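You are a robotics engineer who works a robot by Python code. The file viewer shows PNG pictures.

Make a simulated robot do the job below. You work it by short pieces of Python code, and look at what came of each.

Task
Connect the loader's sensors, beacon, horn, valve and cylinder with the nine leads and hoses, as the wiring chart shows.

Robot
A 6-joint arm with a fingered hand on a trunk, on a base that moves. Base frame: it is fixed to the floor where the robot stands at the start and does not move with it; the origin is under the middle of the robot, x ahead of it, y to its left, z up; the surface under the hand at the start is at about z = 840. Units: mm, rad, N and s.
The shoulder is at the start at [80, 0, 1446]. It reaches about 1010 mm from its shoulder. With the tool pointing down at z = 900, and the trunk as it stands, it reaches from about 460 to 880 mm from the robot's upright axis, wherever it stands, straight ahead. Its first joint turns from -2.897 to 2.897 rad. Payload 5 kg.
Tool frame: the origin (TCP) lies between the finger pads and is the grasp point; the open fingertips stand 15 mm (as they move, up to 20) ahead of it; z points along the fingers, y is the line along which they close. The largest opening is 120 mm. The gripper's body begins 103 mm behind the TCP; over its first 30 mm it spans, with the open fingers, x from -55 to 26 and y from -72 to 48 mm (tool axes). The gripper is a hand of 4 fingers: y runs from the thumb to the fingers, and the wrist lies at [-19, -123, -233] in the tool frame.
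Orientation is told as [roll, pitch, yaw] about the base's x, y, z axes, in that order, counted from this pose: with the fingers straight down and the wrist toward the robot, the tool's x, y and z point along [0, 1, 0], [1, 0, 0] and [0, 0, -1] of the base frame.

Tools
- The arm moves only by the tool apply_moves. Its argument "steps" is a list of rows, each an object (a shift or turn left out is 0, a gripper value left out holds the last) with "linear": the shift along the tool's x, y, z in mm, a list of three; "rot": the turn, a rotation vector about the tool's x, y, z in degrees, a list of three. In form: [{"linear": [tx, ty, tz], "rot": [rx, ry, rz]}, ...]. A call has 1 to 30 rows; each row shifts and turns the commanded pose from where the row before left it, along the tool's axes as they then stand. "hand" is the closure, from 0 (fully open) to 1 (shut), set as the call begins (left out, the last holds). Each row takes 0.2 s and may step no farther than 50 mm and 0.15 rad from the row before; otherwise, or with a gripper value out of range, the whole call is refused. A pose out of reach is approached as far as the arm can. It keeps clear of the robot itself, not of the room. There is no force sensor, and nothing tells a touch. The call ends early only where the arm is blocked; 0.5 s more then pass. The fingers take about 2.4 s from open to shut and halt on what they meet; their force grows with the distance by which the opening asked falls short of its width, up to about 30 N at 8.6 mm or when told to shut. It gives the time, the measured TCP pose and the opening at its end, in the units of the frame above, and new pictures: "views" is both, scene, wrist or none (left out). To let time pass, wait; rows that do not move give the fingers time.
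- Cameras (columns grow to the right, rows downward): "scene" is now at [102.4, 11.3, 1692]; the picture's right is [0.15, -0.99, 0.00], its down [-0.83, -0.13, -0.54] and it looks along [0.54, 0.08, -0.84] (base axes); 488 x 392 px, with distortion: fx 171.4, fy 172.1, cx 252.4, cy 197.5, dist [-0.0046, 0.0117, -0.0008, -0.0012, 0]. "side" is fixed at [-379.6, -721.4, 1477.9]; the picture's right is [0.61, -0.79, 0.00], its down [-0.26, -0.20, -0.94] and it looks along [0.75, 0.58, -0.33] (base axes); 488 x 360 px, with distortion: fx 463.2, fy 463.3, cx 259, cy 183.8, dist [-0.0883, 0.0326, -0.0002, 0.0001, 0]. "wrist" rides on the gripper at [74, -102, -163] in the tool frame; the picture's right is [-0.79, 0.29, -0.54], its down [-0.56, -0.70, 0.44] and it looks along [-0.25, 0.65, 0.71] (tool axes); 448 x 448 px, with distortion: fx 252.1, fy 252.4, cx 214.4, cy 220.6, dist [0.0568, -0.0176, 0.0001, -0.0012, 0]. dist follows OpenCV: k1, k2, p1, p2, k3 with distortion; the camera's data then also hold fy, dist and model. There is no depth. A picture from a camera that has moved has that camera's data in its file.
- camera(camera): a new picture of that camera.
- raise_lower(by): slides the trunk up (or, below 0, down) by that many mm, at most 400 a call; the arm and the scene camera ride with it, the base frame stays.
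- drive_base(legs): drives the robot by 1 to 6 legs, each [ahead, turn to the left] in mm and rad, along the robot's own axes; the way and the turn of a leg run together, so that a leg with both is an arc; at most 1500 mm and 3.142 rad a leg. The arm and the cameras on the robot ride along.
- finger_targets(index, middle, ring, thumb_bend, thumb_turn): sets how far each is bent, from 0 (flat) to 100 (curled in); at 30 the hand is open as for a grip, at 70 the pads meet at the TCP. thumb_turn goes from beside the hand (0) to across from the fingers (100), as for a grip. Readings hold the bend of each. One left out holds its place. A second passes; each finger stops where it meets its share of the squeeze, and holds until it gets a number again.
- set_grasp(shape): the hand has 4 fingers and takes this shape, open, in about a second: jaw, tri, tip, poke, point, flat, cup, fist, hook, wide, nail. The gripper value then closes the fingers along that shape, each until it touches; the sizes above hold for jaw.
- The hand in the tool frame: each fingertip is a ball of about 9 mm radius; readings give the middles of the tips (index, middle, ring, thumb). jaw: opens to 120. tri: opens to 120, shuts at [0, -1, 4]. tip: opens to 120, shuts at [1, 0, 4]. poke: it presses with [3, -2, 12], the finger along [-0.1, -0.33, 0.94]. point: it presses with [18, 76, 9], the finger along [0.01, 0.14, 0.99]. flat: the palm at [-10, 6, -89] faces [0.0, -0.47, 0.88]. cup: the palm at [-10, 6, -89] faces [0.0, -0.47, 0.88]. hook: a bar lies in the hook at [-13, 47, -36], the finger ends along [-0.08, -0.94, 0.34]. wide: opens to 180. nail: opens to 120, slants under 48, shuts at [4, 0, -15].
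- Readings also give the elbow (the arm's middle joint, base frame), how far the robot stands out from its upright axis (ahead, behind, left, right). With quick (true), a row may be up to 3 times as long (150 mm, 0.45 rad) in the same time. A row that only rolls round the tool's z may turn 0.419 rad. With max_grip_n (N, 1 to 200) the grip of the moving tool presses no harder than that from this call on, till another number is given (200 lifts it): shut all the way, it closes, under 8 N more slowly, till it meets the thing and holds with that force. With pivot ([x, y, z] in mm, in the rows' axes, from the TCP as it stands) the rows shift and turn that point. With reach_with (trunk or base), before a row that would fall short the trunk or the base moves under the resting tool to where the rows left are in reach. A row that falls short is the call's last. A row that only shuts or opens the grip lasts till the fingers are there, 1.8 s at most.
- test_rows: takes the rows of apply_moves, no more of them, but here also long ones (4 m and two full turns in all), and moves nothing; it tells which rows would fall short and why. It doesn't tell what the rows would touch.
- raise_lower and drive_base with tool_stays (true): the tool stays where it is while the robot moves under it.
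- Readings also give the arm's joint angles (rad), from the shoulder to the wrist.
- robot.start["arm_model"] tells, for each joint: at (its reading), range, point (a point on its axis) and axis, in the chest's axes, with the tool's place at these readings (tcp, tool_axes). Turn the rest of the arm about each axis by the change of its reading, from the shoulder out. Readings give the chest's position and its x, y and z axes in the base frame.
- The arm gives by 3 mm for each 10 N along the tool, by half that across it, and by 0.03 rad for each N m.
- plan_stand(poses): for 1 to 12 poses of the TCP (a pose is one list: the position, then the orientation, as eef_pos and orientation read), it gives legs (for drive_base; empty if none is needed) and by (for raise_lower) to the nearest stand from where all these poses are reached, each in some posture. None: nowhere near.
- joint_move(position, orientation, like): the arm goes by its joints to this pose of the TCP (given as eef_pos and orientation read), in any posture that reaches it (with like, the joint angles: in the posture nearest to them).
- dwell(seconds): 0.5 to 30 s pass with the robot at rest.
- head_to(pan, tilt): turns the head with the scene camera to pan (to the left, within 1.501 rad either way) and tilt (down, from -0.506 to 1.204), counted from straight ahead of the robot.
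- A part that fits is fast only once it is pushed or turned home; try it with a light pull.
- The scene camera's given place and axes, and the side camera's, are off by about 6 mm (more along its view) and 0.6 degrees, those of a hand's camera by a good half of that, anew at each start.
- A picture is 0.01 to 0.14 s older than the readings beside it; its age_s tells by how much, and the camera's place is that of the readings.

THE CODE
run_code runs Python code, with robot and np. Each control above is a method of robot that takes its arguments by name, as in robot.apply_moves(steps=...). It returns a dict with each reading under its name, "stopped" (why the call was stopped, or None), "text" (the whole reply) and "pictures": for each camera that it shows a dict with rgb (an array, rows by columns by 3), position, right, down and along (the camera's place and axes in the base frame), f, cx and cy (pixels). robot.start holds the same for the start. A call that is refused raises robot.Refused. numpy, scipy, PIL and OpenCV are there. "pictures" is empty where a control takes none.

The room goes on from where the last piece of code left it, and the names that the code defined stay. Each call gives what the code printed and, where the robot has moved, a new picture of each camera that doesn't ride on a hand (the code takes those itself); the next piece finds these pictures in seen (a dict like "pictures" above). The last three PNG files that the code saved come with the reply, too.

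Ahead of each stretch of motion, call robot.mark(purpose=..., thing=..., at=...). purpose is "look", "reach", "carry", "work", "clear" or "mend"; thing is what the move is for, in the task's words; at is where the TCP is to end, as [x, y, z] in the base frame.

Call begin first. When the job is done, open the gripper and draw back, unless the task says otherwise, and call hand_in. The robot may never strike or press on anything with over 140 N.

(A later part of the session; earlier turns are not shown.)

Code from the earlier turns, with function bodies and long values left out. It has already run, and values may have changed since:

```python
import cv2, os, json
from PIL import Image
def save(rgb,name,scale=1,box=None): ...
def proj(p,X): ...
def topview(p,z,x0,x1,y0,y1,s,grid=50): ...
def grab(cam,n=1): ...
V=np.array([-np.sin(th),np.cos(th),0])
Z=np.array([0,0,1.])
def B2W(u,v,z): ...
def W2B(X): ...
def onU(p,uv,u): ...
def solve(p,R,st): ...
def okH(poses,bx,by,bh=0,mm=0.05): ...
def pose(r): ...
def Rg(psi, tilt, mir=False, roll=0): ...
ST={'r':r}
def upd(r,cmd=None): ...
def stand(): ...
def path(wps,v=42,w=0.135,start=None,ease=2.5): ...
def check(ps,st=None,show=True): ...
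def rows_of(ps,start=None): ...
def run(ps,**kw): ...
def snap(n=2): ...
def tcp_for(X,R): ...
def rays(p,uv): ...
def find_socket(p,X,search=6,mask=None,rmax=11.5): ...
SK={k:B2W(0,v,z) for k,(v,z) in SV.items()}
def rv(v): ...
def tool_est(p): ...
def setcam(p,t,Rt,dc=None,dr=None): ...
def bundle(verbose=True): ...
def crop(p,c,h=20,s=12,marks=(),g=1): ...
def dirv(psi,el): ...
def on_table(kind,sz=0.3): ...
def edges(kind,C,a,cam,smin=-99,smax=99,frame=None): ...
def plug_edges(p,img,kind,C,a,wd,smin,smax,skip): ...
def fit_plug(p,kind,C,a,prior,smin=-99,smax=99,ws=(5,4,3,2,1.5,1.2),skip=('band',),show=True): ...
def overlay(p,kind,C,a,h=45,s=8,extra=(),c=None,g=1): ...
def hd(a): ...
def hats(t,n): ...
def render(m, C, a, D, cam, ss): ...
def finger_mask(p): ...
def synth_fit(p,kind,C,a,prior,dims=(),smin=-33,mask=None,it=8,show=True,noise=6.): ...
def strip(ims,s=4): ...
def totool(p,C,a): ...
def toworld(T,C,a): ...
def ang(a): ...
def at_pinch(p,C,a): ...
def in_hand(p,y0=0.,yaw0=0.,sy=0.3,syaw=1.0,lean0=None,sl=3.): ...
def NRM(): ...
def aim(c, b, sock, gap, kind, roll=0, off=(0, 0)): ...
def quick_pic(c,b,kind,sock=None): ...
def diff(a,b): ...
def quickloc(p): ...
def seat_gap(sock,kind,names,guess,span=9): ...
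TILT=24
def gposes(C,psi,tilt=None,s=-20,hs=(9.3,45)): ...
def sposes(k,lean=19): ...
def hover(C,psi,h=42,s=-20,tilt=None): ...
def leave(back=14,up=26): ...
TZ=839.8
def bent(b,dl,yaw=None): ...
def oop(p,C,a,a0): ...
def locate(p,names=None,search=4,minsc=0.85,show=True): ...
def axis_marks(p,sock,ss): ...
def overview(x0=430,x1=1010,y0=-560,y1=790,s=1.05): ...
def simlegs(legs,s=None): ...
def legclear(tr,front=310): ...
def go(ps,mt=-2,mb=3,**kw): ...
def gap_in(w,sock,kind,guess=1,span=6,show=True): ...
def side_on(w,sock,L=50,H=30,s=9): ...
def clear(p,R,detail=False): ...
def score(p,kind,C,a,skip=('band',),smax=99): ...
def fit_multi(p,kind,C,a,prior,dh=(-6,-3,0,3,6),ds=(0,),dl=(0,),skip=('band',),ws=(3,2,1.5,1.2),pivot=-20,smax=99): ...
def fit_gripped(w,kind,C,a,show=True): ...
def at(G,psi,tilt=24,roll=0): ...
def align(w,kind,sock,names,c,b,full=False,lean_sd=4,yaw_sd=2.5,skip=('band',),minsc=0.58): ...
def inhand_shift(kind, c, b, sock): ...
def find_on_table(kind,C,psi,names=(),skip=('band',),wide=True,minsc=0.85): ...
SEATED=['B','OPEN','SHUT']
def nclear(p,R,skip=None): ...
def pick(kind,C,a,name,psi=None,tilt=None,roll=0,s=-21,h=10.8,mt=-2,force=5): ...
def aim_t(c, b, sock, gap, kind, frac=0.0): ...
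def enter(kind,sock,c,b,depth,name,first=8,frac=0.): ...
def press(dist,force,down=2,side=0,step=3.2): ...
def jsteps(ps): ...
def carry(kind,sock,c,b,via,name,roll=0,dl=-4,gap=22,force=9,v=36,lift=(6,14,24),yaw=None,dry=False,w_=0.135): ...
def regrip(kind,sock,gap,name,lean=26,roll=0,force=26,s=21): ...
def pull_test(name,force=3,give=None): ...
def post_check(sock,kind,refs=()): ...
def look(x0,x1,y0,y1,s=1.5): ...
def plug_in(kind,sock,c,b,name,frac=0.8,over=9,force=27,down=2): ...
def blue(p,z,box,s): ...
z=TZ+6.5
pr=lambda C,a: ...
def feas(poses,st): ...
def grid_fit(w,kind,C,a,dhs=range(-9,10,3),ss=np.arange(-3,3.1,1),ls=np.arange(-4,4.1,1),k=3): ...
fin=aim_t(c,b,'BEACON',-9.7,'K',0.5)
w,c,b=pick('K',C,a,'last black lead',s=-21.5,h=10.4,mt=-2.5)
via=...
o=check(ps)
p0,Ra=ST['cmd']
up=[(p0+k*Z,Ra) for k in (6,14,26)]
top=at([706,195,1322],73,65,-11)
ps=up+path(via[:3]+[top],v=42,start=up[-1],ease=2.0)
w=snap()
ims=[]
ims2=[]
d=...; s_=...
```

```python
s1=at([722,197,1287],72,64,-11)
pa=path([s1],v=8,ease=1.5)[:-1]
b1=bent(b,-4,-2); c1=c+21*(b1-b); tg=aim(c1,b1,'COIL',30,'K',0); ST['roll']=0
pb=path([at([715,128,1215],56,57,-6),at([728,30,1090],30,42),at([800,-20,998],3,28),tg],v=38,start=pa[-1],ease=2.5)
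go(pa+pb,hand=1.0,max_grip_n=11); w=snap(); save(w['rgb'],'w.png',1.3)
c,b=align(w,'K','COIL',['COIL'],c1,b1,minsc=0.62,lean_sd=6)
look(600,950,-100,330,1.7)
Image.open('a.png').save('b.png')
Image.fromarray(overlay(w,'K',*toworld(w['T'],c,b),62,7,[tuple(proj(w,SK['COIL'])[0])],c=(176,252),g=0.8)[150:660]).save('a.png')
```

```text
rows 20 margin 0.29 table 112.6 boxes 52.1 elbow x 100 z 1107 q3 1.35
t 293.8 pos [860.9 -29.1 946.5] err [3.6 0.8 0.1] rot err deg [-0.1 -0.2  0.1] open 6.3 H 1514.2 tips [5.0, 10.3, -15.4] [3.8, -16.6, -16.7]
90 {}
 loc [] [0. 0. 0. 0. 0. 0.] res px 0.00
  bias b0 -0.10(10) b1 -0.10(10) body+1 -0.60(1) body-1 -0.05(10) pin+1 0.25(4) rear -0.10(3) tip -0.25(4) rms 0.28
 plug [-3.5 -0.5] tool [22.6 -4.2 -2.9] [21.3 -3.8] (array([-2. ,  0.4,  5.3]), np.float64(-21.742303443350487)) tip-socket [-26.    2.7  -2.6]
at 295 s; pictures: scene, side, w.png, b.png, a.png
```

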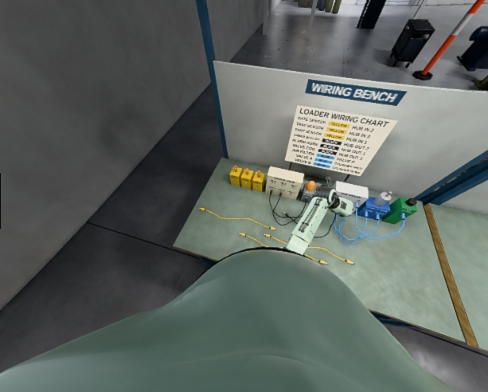

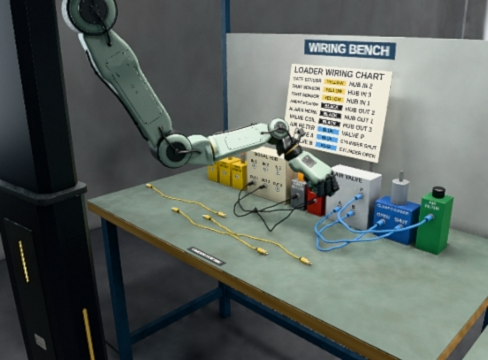

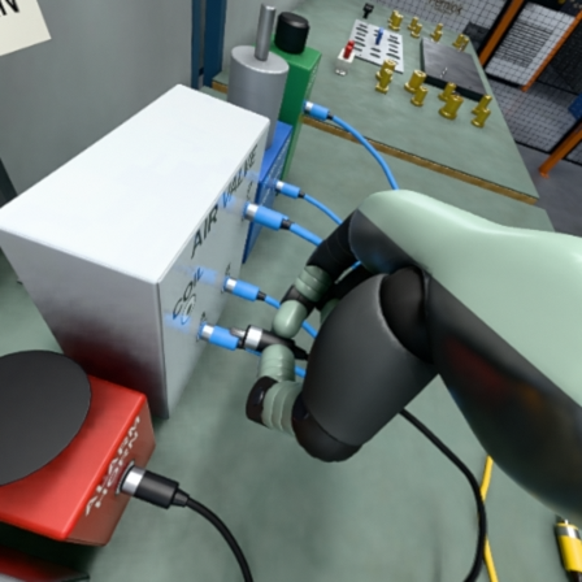

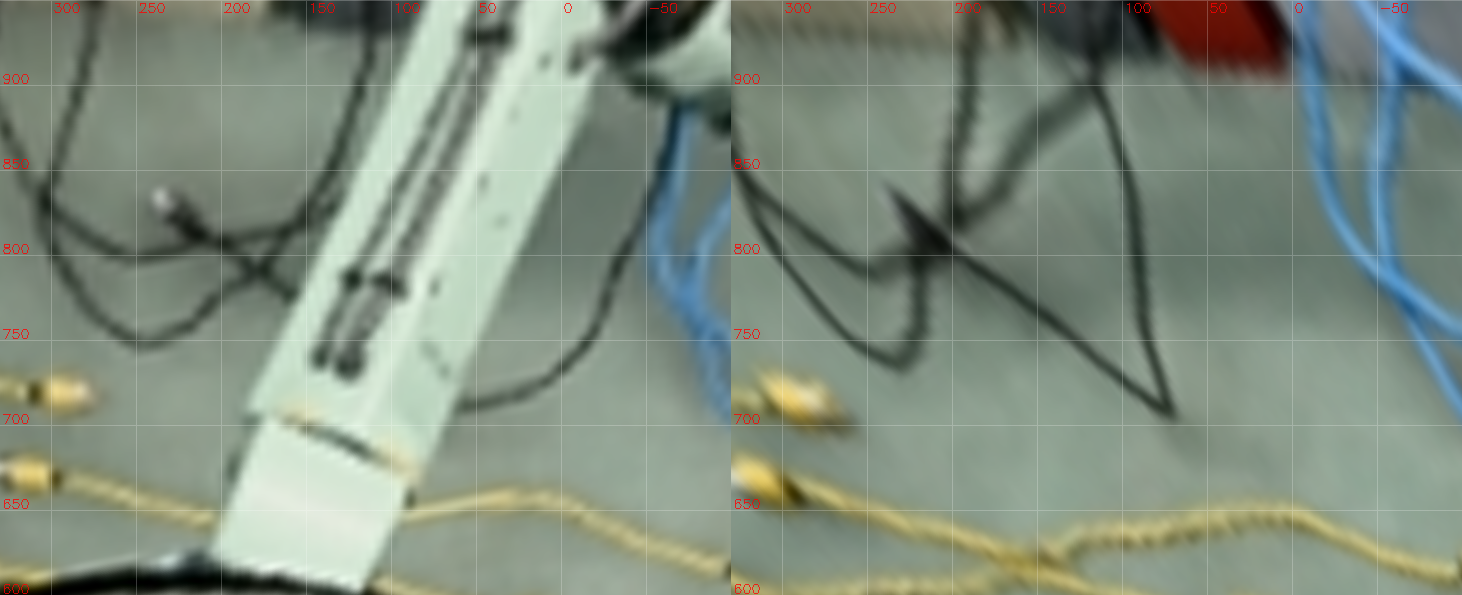

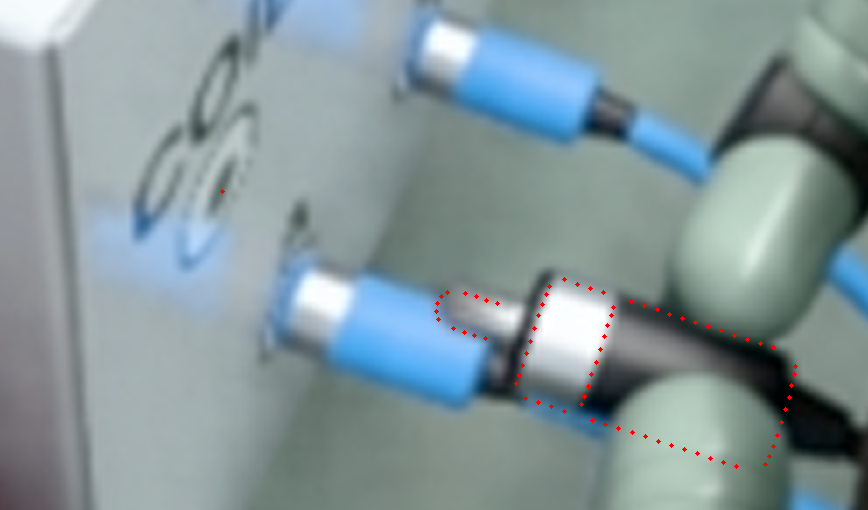

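```python
locate(w,['COIL'],search=2.5,minsc=0.3); quickloc(w); ST['cmd']=w['T']
print(W2B(toworld(w['T'],c+9.7*b,b)[0])-W2B(SK['COIL']))
def plug_in(kind,sock,c,b,name,frac=0.8,over=9,force=28,down=2,depth=4.2):
    w,g,s,gap,i1=enter(kind,sock,c,b,depth,name,first=6,frac=frac); ims=[i1]; ok=gap<7.7 and g<3 and s>6
    if ok:
        press(gap+over,force,down=down,step=2.5); w,g,s,gap,i2=inhand_shift(kind,c,b,sock); ims.append(i2)
    Image.fromarray(np.hstack(ims)).save('a.png'); return w,gap,ok
fin=aim_t(c,b,'COIL',-9.7,'K',0.8); print(nclear(*fin),clear(*fin))
w,gap,ok=plug_in('K','COIL',c,b,'last black lead')
```

```text
Traceback (most recent call last):
  File "code142", line 1, in <module>
    locate(w,['COIL'],search=2.5,minsc=0.3); quickloc(w); ST['cmd']=w['T']
    ~~~~~~^^^^^^^^^^^^^^^^^^^^^^^^^^^^^^^^^
  File "code50", line 8, in locate
    uv,sc=find_socket(p,SK[k],search)
          ~~~~~~~~~~~^^^^^^^^^^^^^^^^
  File "code14", line 25, in find_socket
    for du in range(-search,search+1):
              ~~~~~^^^^^^^^^^^^^^^^^^
TypeError: 'float' object cannot be interpreted as an integer
at 295 s; pictures: none, as the robot has not moved
```

```python
locate(w,['COIL'],search=2,minsc=0.3); quickloc(w); ST['cmd']=w['T']
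print(W2B(toworld(w['T'],c+9.7*b,b)[0])-W2B(SK['COIL']))
def plug_in(kind,sock,c,b,name,frac=0.8,over=9,force=28,down=2,depth=4.2):
    w,g,s,gap,i1=enter(kind,sock,c,b,depth,name,first=6,frac=frac); ims=[i1]; ok=gap<7.7 and g<3 and s>6
    if ok:
        press(gap+over,force,down=down,step=2.5); w,g,s,gap,i2=inhand_shift(kind,c,b,sock); ims.append(i2)
    Image.fromarray(np.hstack(ims)).save('a.png'); return w,gap,ok
fin=aim_t(c,b,'COIL',-9.7,'K',0.8); print(nclear(*fin),clear(*fin))
assert np.abs(w['d'][:3]).max()<1.5
w,gap,ok=plug_in('K','COIL',c,b,'last black lead')
```

```text
90 {'COIL': (0.56, [-0.2, -0.7])}
 loc ['COIL'] [-0.3  0.4 -0.3 -0.   0.   0.1] res px 0.01
[-26.3   3.   -2.9]
(47.7, 'P', 2) (np.float64(114.9951921844737), np.float64(12.878305444831788))
rows 6 margin 0.78 table 113.0 boxes 18.4 elbow x 246 z 1150 q3 1.21
t 296.1 pos [889.  -34.1 949.5] err [-1.6 -0.8  0.7] rot err deg [ 0.3  0.1 -0.1] open 5.3 H 1514.2 tips [5.4, 9.8, -13.8] [3.2, -15.9, -15.8]
 loc [] [0. 0. 0. 0. 0. 0.] res px 0.00
 slid 0.8 (support 16) face-socket [-8.  -0.6  0.6] chest 0.0004
at 296 s; pictures: scene, side, a.png
```

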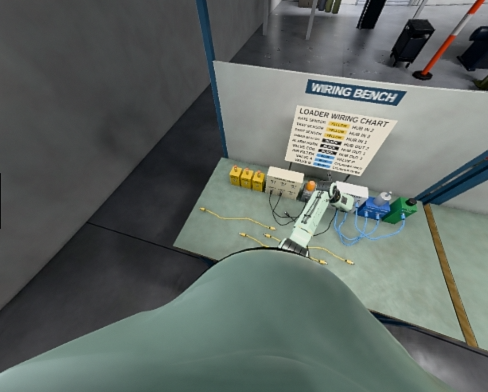

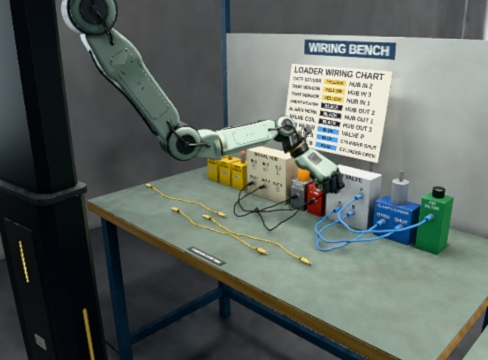

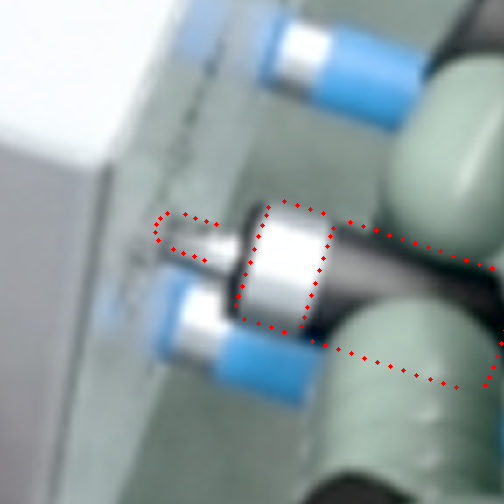

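```python
ST['cmd']=(ST['cmd'][0],ST['cmd'][1])
press(gap+8,28,down=2,step=2.5); w,g,s,gap,i2=inhand_shift('K',c,b,'COIL'); Image.fromarray(i2).save('a.png'); Image.fromarray(side_on(w,'COIL')).save('b.png')
```

```text
rows 8 margin 0.80 table 113.0 boxes 2.3 elbow x 276 z 1167 q3 1.13
t 298.4 pos [898.5 -34.2 946.6] err [-8.1  0.7 -0.2] rot err deg [ 0.3  0.1 -0.1] open 4.6 H 1513.5 tips [5.4, 9.8, -13.8] [-0.3, -15.0, -17.4]
 loc [] [0. 0. 0. 0. 0. 0.] res px 0.00
 slid 6.0 (support 16) face-socket [-4.  -0.7 -2. ] chest 0.0022
at 298 s; pictures: scene, side, a.png, b.png
```

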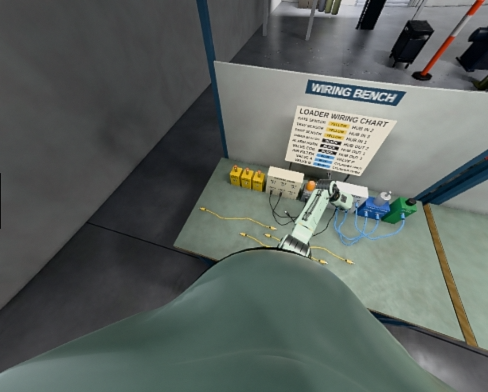

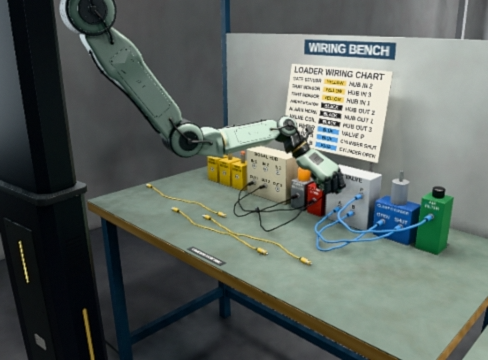

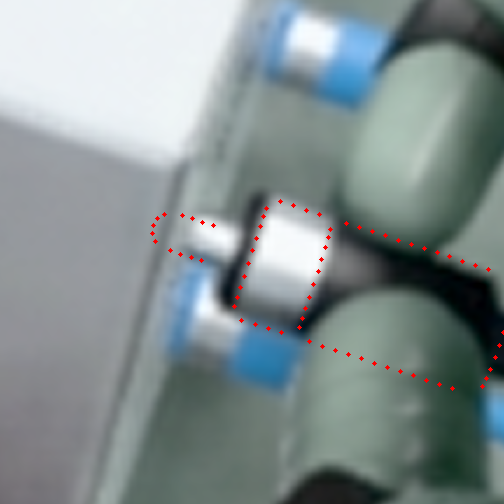

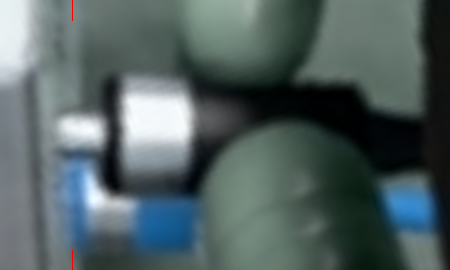

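```python
w['mask']=finger_mask(w); C0,a0=toworld(w['T'],c-6*b,b); l0,y0=ang(b)
C_,a_=fit_multi(w,'K',C0,a0,in_hand(w,0.4,y0,sy=0.6,syaw=3,lean0=l0,sl=4),skip=('band','tip'),ds=(0,)); c2,b2=totool(w,C_,a_)
print(hd(a_),hd(NRM()),c2,ang(b2),at_pinch(w,C_,a_),'face',W2B(C_)-W2B(SK['COIL']))
C3,a3=gap_in(w,'COIL','K',4,4); print(at_pinch(w,C3,a3))
for k in ('A','B','P'): gap_in(w,k,'B',0,3)
Image.fromarray(np.hstack([overlay(w,'K',C_,a_,36,8,g=0.8),overlay(w,'K',C3,a3,36,8,g=0.8)])).save('a.png'); save(w['rgb'],'w.png',1.5)
```

```text
bias b0 -0.15(10) b1 -0.15(10) body-1 0.00(11) pin+1 0.10(3) pin-1 -1.40(1) rms 0.32
[-5.1  1.2] [-5.5  0. ] [16.7 -3.5 -4.2] [19.9 -3.8] (array([-2. ,  0.2,  5.5]), np.float64(-17.18561150142251)) face [-4.  -0.9 -2.9]
  COIL face-socket [-4.  1.  0.]
(array([-1.1, -1.8,  2.4]), np.float64(-17.25287820798847))
  A face-socket [ 0.6  0.1 -0. ]
  B face-socket [ 0.7  0.1 -0. ]
  P face-socket [0.6 0.2 0. ]
at 298 s; pictures: a.png, w.png
```

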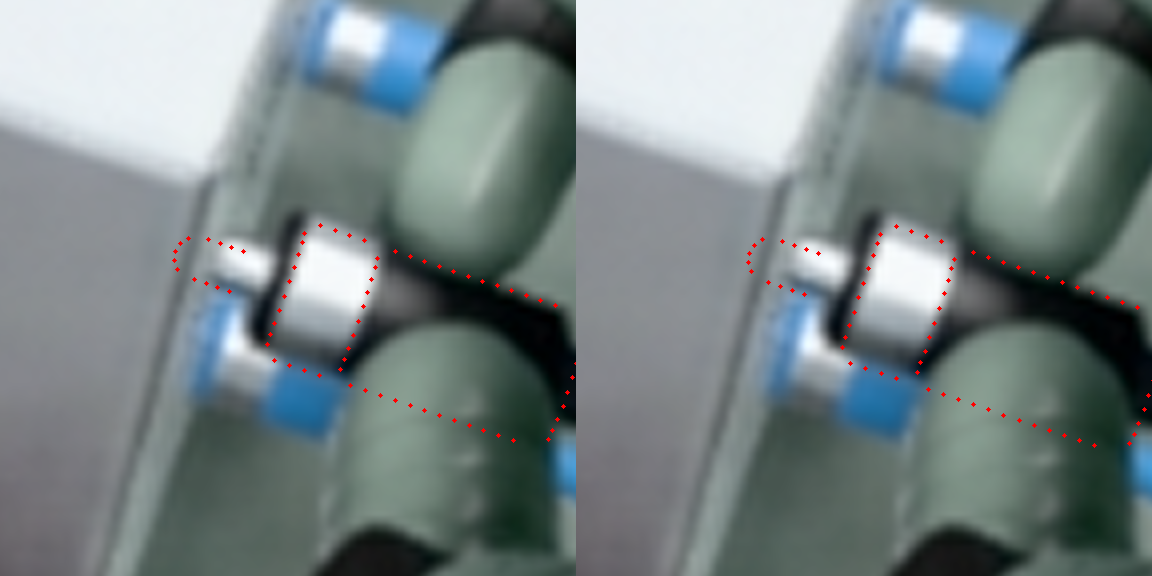

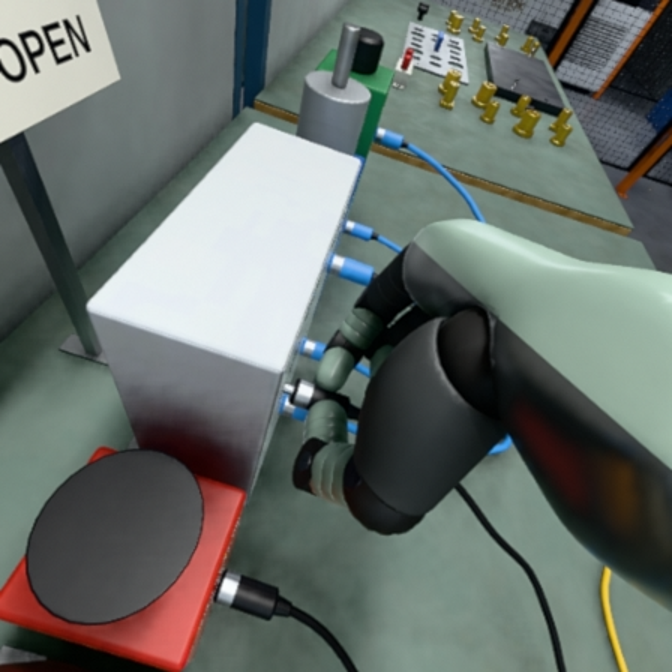

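```python
p0,Ra=ST['cmd']; n=NRM()
robot.mark(purpose='work',thing='last black lead',at=(pose(ST['r'])[0]+4*n).tolist())
go([(p0-1*n+1.0*Z-0.4*V,Ra),(p0+0.5*n+1.8*Z-0.6*V,Ra),(p0+2.5*n+1.8*Z-0.6*V,Ra),(p0+4*n+1.6*Z-0.6*V,Ra),(p0+4.5*n+1.5*Z-0.6*V,Ra)],hand=1.0,max_grip_n=30,mb=-6)
c=c2; b=b2; w,g,s,gap,i2=inhand_shift('K',c,b,'COIL'); Image.fromarray(i2).save('a.png'); Image.fromarray(side_on(w,'COIL')).save('b.png')
```

```text
rows 5 margin 0.82 table 114.0 boxes -2.2 elbow x 291 z 1177 q3 1.09
t 299.6 pos [901.6 -33.4 949.2] err [-9.4  2.5  0.9] rot err deg [ 0.2  0.3 -0.1] open 3.6 H 1513.5 tips [6.2, 10.0, -13.5] [-2.8, -15.0, -16.6]
 loc [] [0. 0. 0. 0. 0. 0.] res px 0.00
 slid 3.5 (support 15) face-socket [-4.2 -0.5 -1.3] chest 0.0021
at 300 s; pictures: scene, side, a.png, b.png
```

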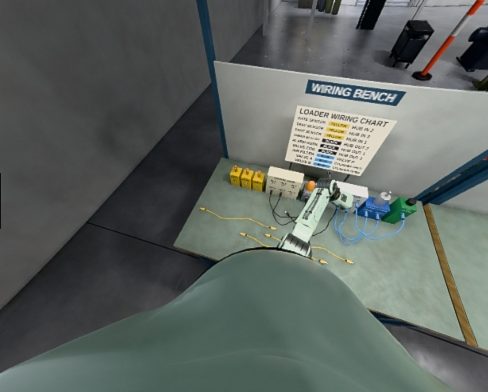

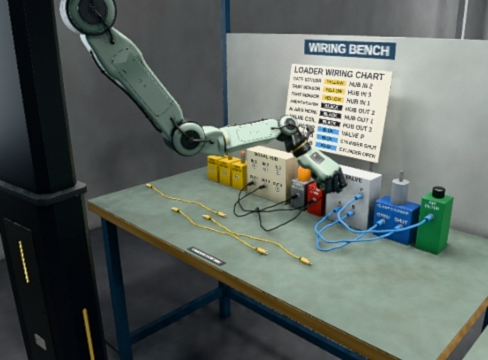

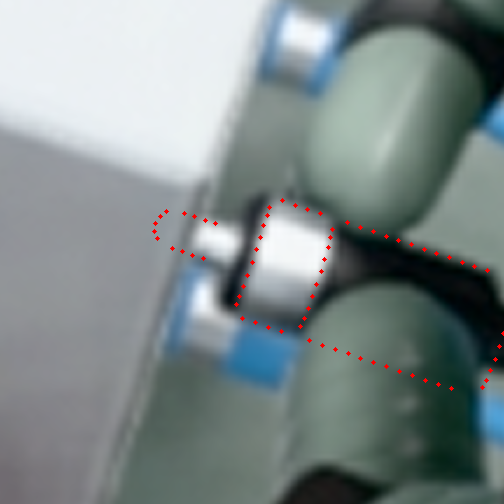

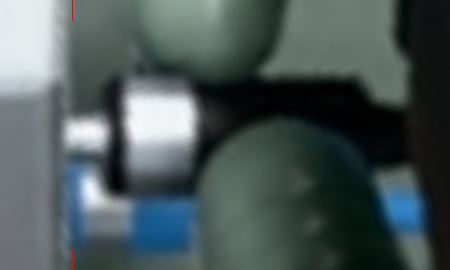

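```python
p0,Ra=ST['cmd']; n=NRM(); pm,_=pose(ST['r'])
Rn=Rg(-5.5,24); G=SK['COIL']-(4.3+22)*n+0.8*Z
robot.mark(purpose='mend',thing='last black lead',at=tcp_for(G,Rn).tolist())
run([(0.5*(p0+pm),Ra),(pm+0.8*n,Ra)],hand=1.0,max_grip_n=12)
ps=[ST['cmd']]*2+path([(tcp_for(G,Rn),Rn)],v=7)
go(ps,hand=0.84,max_grip_n=8)
w=snap(); quickloc(w); ST['cmd']=w['T']; w['mask']=finger_mask(w)
C3,a3=gap_in(w,'COIL','K',4,4); print(at_pinch(w,C3,a3))
for k in ('A','B','P'): gap_in(w,k,'B',0,3)
C4,a4=fit_plug(w,'K',C3,a3,lambda C,a:np.r_[(W2B(C+(4.3)*a)-W2B(SK['COIL']))[1:]/0.3,(a-n)/0.1],smax=0,ws=(1.5,1.2,1.2)); print(W2B(C4)-W2B(SK['COIL']),hd(a4),at_pinch(w,C4,a4))
Image.fromarray(np.hstack([overlay(w,'K',C4,a4,40,7,g=0.8),cv2.resize(w['rgb'],(560,560))])).save('a.png'); Image.fromarray(side_on(w,'COIL')).save('b.png')
```

```text
t 300.5 pos [900.3 -34.2 949.2] err [-2.1 -0.7  0. ] rot err deg [0.2 0.1 0.1] open 4.4 H 1514.2 tips [7.3, 9.8, -13.6] [0.0, -15.5, -17.1]
rows 6 margin 0.81 table 110.9 boxes 6.6 elbow x 259 z 1157 q3 1.16
t 302.8 pos [892.3 -32.6 945.4] err [-0.9 -1.1  0.6] rot err deg [ 0.1 -0.  -0.1] open 19.8 H 1514.2 tips [4.0, 19.5, -15.6] [3.3, -20.2, -16.5]
 loc [] [0. 0. 0. 0. 0. 0.] res px 0.00
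  COIL face-socket [-3.7  0.3 -0. ]
(array([-0.8, -1.8,  1.8]), np.float64(-24.20221120921846))
  A face-socket [-0.2  0.6 -0. ]
  B face-socket [-0.2  0.6  0. ]
  P face-socket [-0.3  0.9  0. ]
  bias b0 -0.10(10) b1 -0.10(10) body+1 0.10(5) body-1 0.00(12) rear 0.10(5) rms 0.26
[-3.5  0.  -0.2] [-4.4  2. ] (array([-1.1, -1.1,  2.8]), np.float64(-24.386472790182257))
at 303 s; pictures: scene, side, a.png, b.png
```

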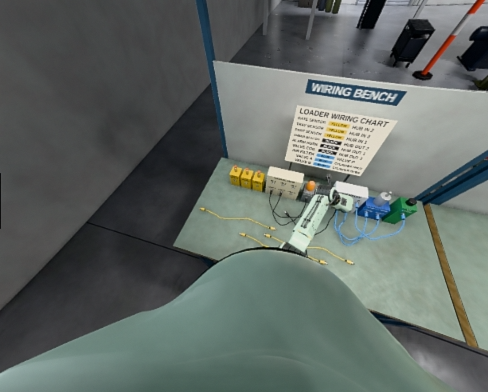

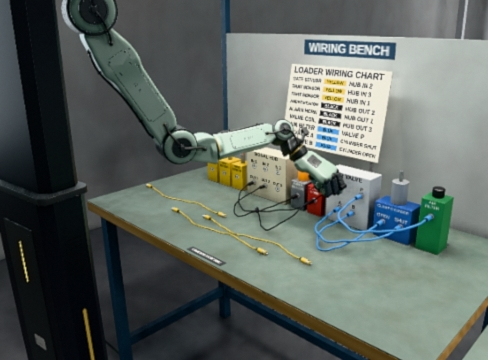

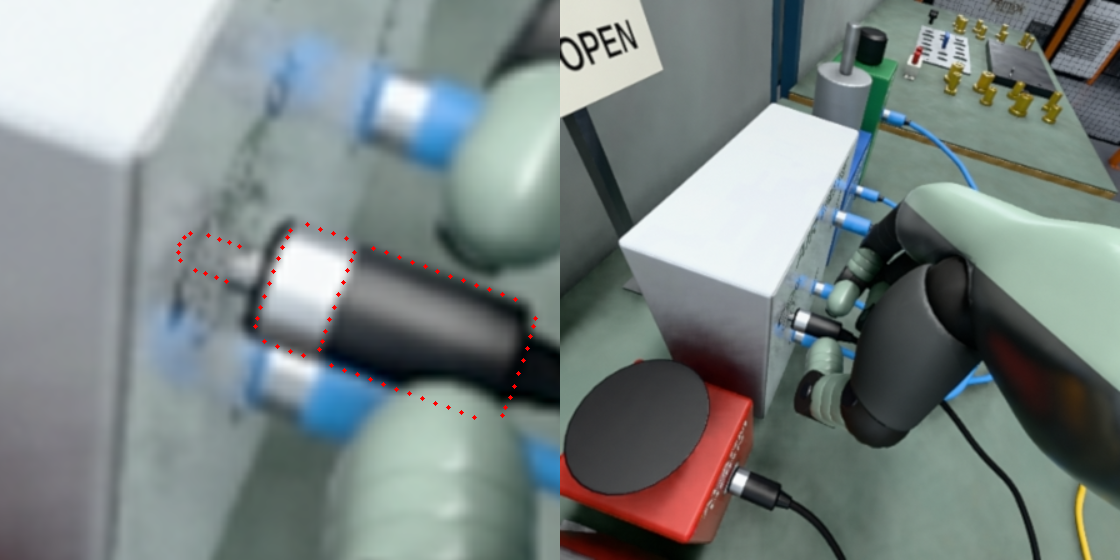

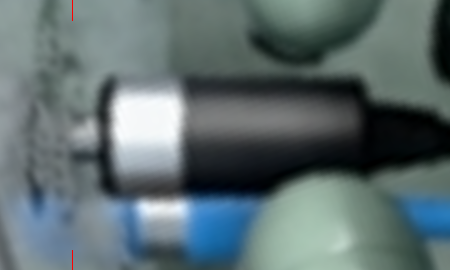

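```python
p0,Ra=ST['cmd']; p1=p0+1.5*n+1.6*V-1.5*Z
robot.mark(purpose='work',thing='last black lead',at=(p1+4*n).tolist())
run([(p1,Ra)],hand=1.0,max_grip_n=30); r=run([(p1,Ra)]*2)
w=snap(); quickloc(w); C3,a3=gap_in(w,'COIL','K',4,4); print(at_pinch(w,C3,a3)); c,b=totool(w,C3,a3)
press(14,30,down=0,step=2.5); w,g,s,gap,i2=inhand_shift('K',c,b,'COIL'); Image.fromarray(i2).save('a.png'); Image.fromarray(side_on(w,'COIL')).save('b.png')
```

```text
t 303.5 pos [894.5 -32.2 943.9] err [ 1.2 -1.4 -0. ] rot err deg [ 0.  -0.   0.1] open 11.2 H 1514.2 tips [4.5, 13.2, -14.7] [3.2, -15.5, -16.1]
t 304.4 pos [894.6 -32.6 943.6] err [ 1.3 -1.8 -0.3] rot err deg [ 0.   0.1 -0.1] open 8.1 H 1514.2 tips [5.4, 11.7, -15.0] [3.3, -14.2, -17.9]
 loc [] [0. 0. 0. 0. 0. 0.] res px 0.00
  COIL face-socket [-2.9 -0.7 -0. ]
(array([-0. ,  0.4,  0.1]), np.float64(-22.400569743872772))
rows 7 margin 0.88 table 110.0 boxes 3.2 elbow x 261 z 1158 q3 1.19
t 306.0 pos [899.2 -33.7 944.4] err [-8.  -1.5  0.5] rot err deg [ 0.1  0.1 -0.4] open 8.3 H 1513.7 tips [5.4, 11.7, -15.0] [1.0, -13.7, -19.1]
 loc [] [0. 0. 0. 0. 0. 0.] res px 0.00
 slid 2.5 (support 15) face-socket [-0.7 -1.   1. ] chest 0.0023
at 306 s; pictures: scene, side, a.png, b.png
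```

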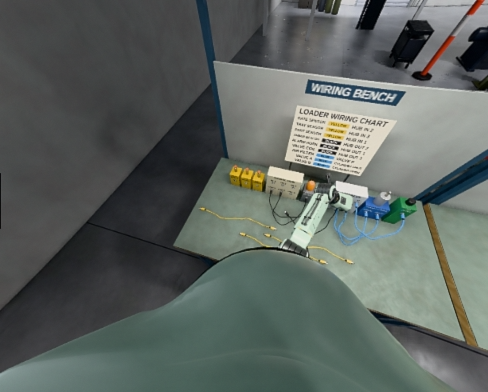

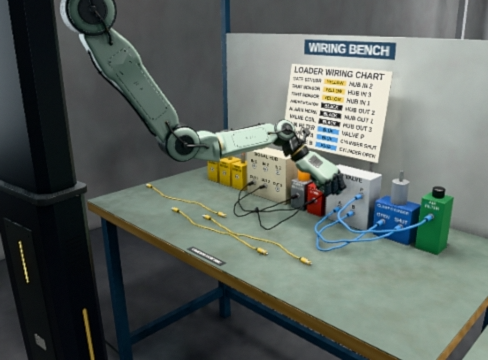

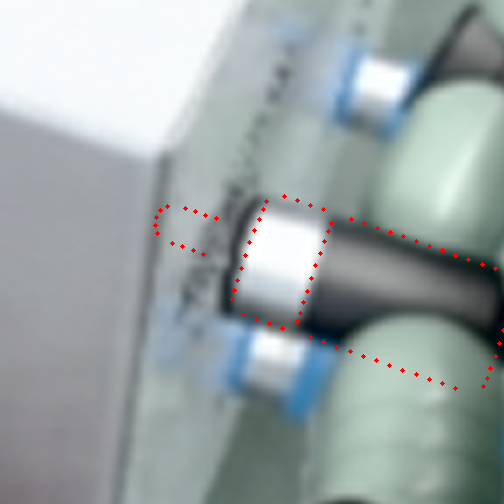

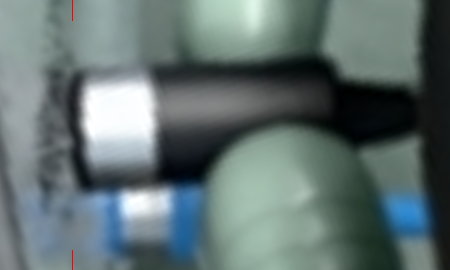

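```python
gap_in(w,'COIL','K',0,3)
for k in ('B','P'): gap_in(w,k,'B',0,3)
pull_test('last black lead',give=8); w=post_check('COIL','K',[('B','B'),('P','B'),('HORN','K')]); ST['cmd']=w['T']
Image.fromarray(np.hstack([overlay(w,'K',SK['COIL'],NRM(),40,7,g=0.8),cv2.resize(w['rgb'],(560,560))])).save('a.png')
```

```text
COIL face-socket [-0.4 -1.2  0. ]
  B face-socket [ 0.2 -6.2 -0. ]
  P face-socket [-0.1 -0.4  0. ]
t 307.4 pos [896.1 -30.4 944.1] err [1.3 0.6 0.2] rot err deg [ 0.   0.  -0.1] open 8.3 H 1514.0 tips [4.6, 12.9, -14.3] [2.6, -16.0, -17.0]
 chest -0.0002
 loc [] [0. 0. 0. 0. 0. 0.] res px 0.00
  COIL face-socket [-0.5  1.  -0. ]
 pinch (array([ 0.1,  0.5, -0.3]), np.float64(-23.153053766216722))
  B face-socket [-0.2 -0.2 -0. ]
  P face-socket [-0.4  0.3  0. ]
  HORN face-socket [-0.5  0.4 -0. ]
at 307 s; pictures: scene, side, b.png, a.png
```

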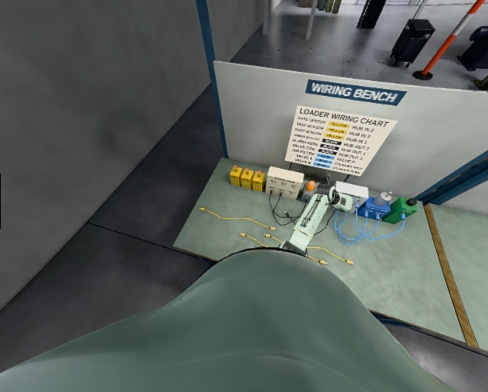

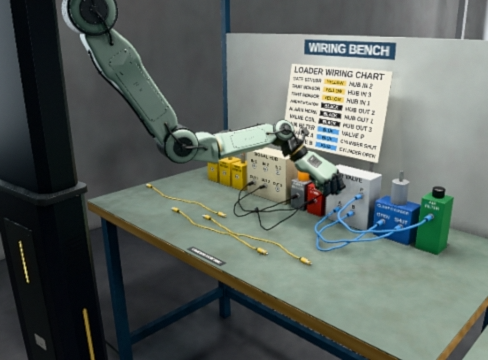

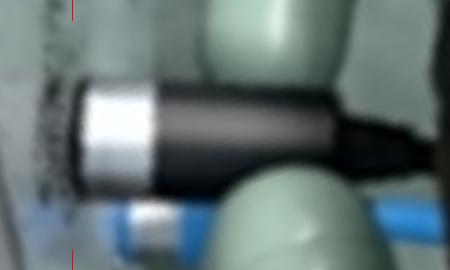

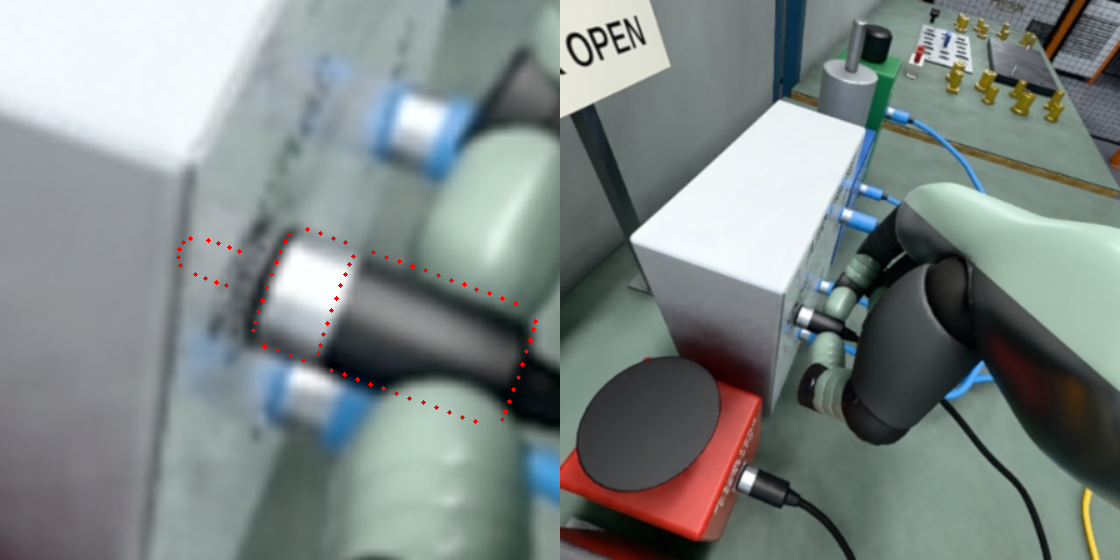

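```python
SEATED.append('COIL')
Cg=np.array([830,233,z]); hv=hover(Cg,50,42)
ps=[ST['cmd']]*2+path([leave(14,24),at([830,90,975],22),hv],v=42)
print(min(nclear(*x) for x in ps[2:]), nclear(*gposes(Cg,50)[0]), clear(*gposes(Cg,50)[0]))
robot.mark(purpose='reach',thing='last black lead, other plug',at=hv[0].tolist())
go(ps,hand=0.81,max_grip_n=5,mb=2)
w=snap(); locate(w,['OUT3','IN3','IN2','IN1'],minsc=0.8); quickloc(w); ST['cmd']=w['T']
Image.fromarray(np.hstack([overlay(w,'K',Cg,dirv(np.radians(50),0),56,6,g=0.8),cv2.resize(w['rgb'],(672,672))])).save('a.png')
```

```text
(6.3, 'COIL', 4) (58.3, 'BEACON', 2) (np.float64(-0.4440419858456153), np.float64(77.85792758747887))
rows 13 margin 0.79 table 41.6 boxes 14.6 elbow x 91 z 1105 q3 1.23
t 311.3 pos [800.9 234.2 878.2] err [-2.6 -0.1  2.7] rot err deg [ 0.  -0.2 -0.2] open 24.4 H 1515.1 tips [4.0, 21.2, -15.1] [3.0, -22.2, -16.8]
98 {'OUT3': (0.95, [-0.4, 0.7]), 'IN3': (0.93, [-0.5, 0.9]), 'IN2': (0.93, [-0.4, 1.0]), 'IN1': (0.93, [-0.3, 1.1])}
 loc ['OUT3', 'IN3', 'IN2', 'IN1'] [ 0.1 -0.4  0.7 -0.2 -0.4 -0.1] res px 0.04
at 311 s; pictures: scene, side, a.png
```

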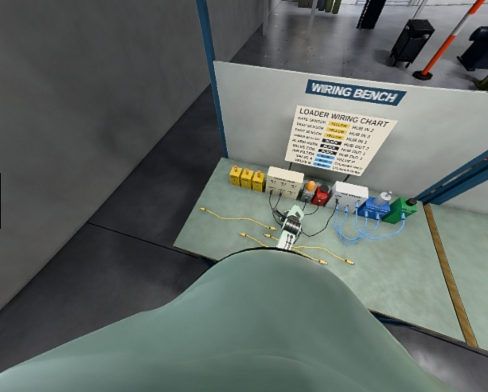

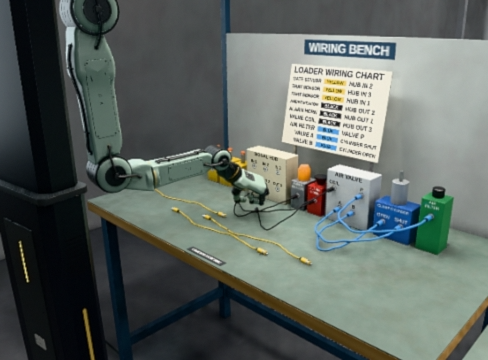

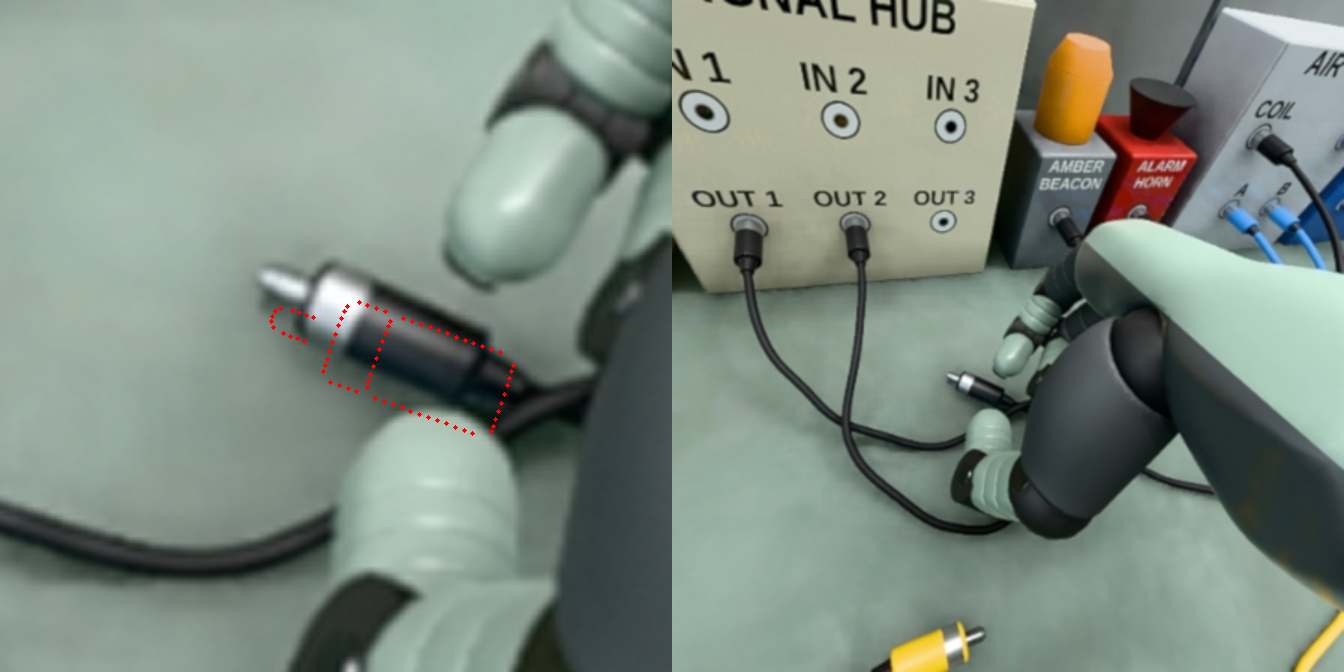

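```python
w,C,a=find_on_table('K',(836,232),46,['OUT3','IN3','IN2','IN1'],skip=('band','pin','tip'))
e1=np.cross(Z,a)
tv=topview(w,844,770,880,170,290,6,10)
def tp(X): return (int((290-X[1])*6),int((880-X[0])*6))
tv=np.ascontiguousarray(tv)
for s in (-19,):
    for l in (-21,21): cv2.circle(tv,tp(C+s*a+l*e1),9*6,(255,255,0),1)
Image.fromarray(np.hstack([tv,cv2.resize(crop(w,proj(w,C-25*a)[0],40,8,g=0.6),(660,660))])).save('b.png')
```

```text
loc ['OUT3', 'IN3', 'IN2', 'IN1'] [ 0.1 -0.4  0.7 -0.2 -0.4 -0.1] res px 0.04
  bias b0 0.00(10) b1 -0.15(10) body+1 0.00(11) body-1 0.00(12) rear 0.70(5) rms 0.33
 plug [837.7 232.8 846.3] [44.3  0. ]
at 311 s; pictures: a.png, b.png
```

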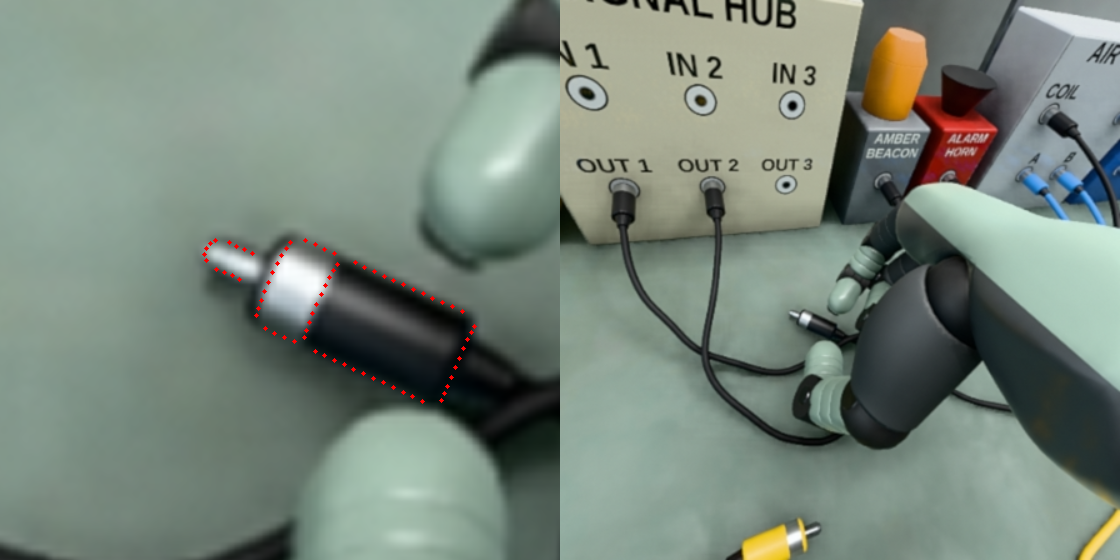

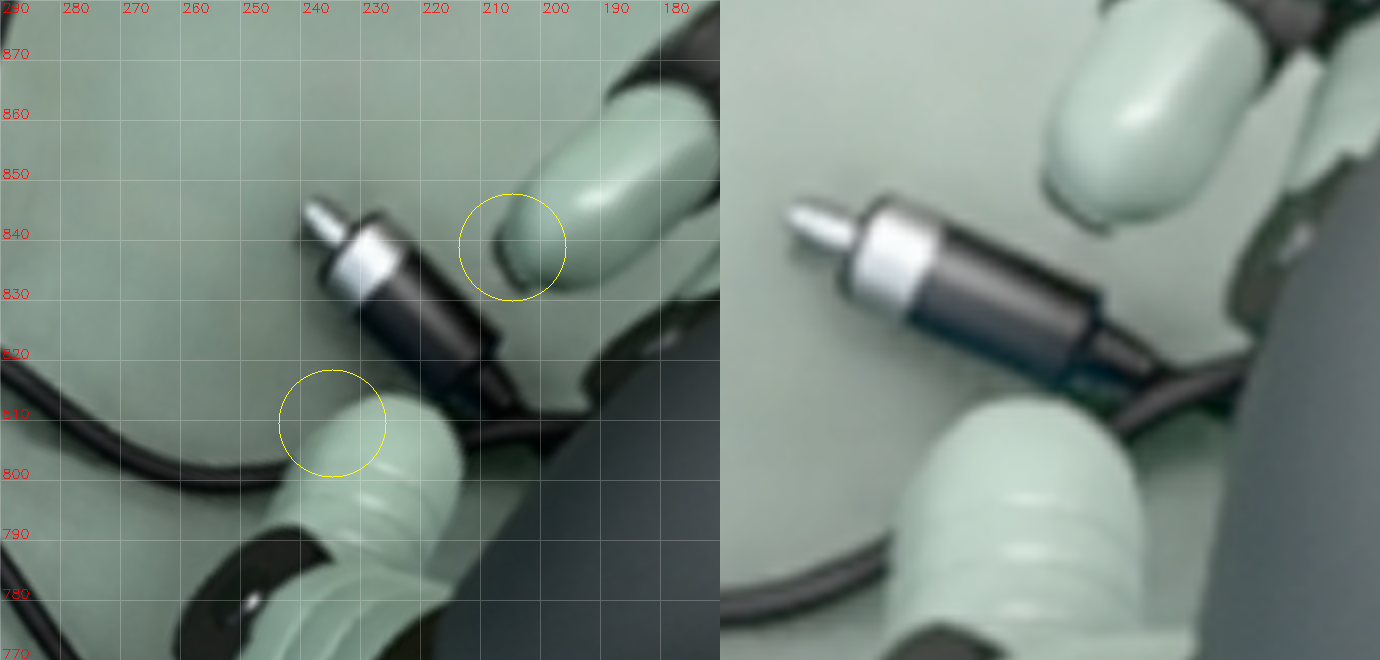

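```python
def pick(kind,C,a,name,psi=None,tilt=None,roll=0,s=-21,h=9.9,mt=-2.5,force=5,hand=None,l=0):
    Rn=Rg(hd(a)[0] if psi is None else psi,TILT if tilt is None else tilt,False,roll); G=np.r_[C[:2],TZ+h]+s*a+l*np.cross(Z,a)
    ps=path([(tcp_for(G+[0,0,15],Rn),Rn),(tcp_for(G,Rn),Rn)],v=14)
    robot.mark(purpose='reach',thing=name,at=ps[-1][0].tolist())
    go(ps,mt=mt,**({} if hand is None else dict(hand=hand))); r=run([ST['cmd']],hand=1.0,max_grip_n=force)
    t=np.array(r['fingertips'])
    if np.linalg.norm(t[0]-t[3])>30.5: r=run([(ST['cmd'][0]+0.5*Z,Rn)]*2)
    w=snap(); quickloc(w); w['mask']=finger_mask(w); ST['cmd']=w['T']
    C,a=grid_fit(w,kind,C,a,dhs=range(-6,7,3),ss=np.arange(-2,2.1,1),ls=np.arange(-4,4.1,1),k=1)[0]
    c,b=fit_gripped(w,kind,C,a)
    Image.fromarray(overlay(w,kind,*toworld(w['T'],c,b),42,6,c=(200,258),g=0.8)).save('g.png')
    return w,c,b
w,c,b=pick('K',C,a,'last black lead, other plug',s=-21,hand=0.83,l=-0.7)
ps=carry('K','OUT3',c,b,[at([850,225,890],18,23)],'last black lead',dl=-2,gap=28,force=10,dry=True,v=22,lift=([2,2,5],[7,6,13]))
```

```text
rows 7 margin 0.89 table 0.2 boxes 75.8 elbow x 91 z 1106 q3 1.48
t 313.0 pos [827.8 220.2 833.8] err [ 1.8  1.2 -0.3] rot err deg [-0.2  0.2  0.3] open 21.5 H 1515.2 tips [4.0, 19.8, -14.7] [3.2, -20.2, -17.4]
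t 314.5 pos [827.4 220.1 835.7] err [1.4 1.1 1.6] rot err deg [-0.2  0.3  0.3] open 9.3 H 1515.1 tips [5.7, 11.0, -14.1] [3.0, -16.9, -16.9]
 loc [] [0. 0. 0. 0. 0. 0.] res px 0.00
[[31.4, 6.0, -1.0, 3.0], [30.4, 6.0, -1.0, 2.0], [29.8, 3.0, -1.0, 2.0], [24.8, 6.0, -1.0, 0.0], [24.2, 3.0, -1.0, -1.0], [23.7, 3.0, -1.0, 3.0]]
  bias b0 -0.10(9) b1 -0.10(10) body-1 -0.10(10) pin-1 0.50(4) rear -0.70(1) tip 0.10(5) rms 0.29
 gripped [834.9 234.  846.6] [50.6 -0.1] tool [19.3 -4.2 -5.2] [23.8 -6.1] (array([-1.3,  0.6,  3.1]), np.float64(-17.84543156355815))
 neighbours on the way (16.2, 'OUT2', 5) seated (7.0, 'OUT2', 5) [48.2  8.3] 0.65
rows 11 margin 0.59 table 5.2 boxes 46.0 elbow x 120 z 1108 q3 1.17
 max joint step [0.06, 0.07, 0.0, 0.09, 0.15, 0.09, 0.22] q5 range -1.42 -0.73
at 314 s; pictures: scene, side, g.png
```

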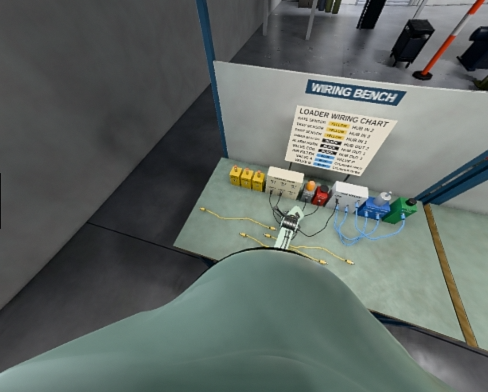

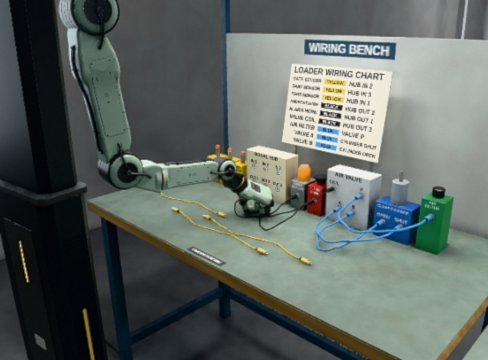

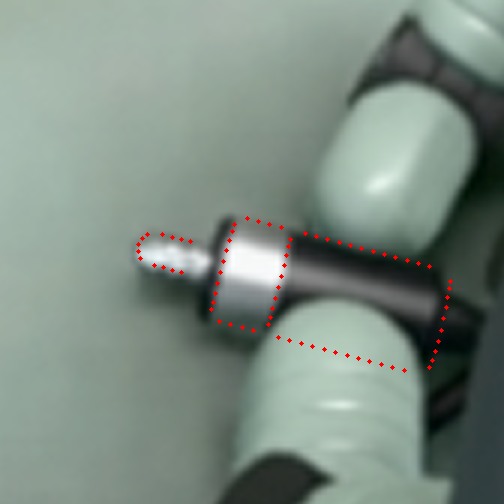

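```python
w,c1,b1=carry('K','OUT3',c,b,[at([858,226,880],16,23)],'last black lead',dl=-2,gap=28,force=12,v=22,lift=([3,2,4],[9,6,10]),yaw=-4.5)
c,b=align(w,'K','OUT3',['OUT3','IN3','IN2','IN1'],c1,b1,minsc=0.62)
```

```text
neighbours on the way (16.9, 'OUT2', 5) seated (6.9, 'OUT2', 5) [48.2  8.7] 0.66
rows 11 margin 0.61 table 4.2 boxes 46.4 elbow x 121 z 1108 q3 1.19
t 317.1 pos [886.7 215.3 879.9] err [ 0.4 -1.4 -2.1] rot err deg [ 0.3 -0.   0.1] open 7.0 H 1515.1 tips [5.8, 10.2, -15.6] [3.1, -15.9, -17.2]
101 {'OUT3': (0.74, [-0.3, 0.5]), 'IN3': (0.7, [-0.6, 0.9]), 'IN2': (0.7, [-0.8, 1.5])}
 loc ['OUT3', 'IN3', 'IN2'] [-0.1 -0.4  0.3  1.3 -0.4 -0.1] res px 0.11
  bias b0 -0.20(9) b1 -0.10(10) body-1 -0.05(10) pin-1 0.25(4) rear -0.30(4) tip 0.00(5) rms 0.28
 plug [-1.3  4.6] tool [20.5 -5.1 -6.4] [17.2 -8.6] (array([-1.4,  0.5,  4.6]), np.float64(-18.408222081276676)) tip-socket [-26.7   1.2  -0.5]
at 317 s; pictures: scene, side, w.png, a.png
```

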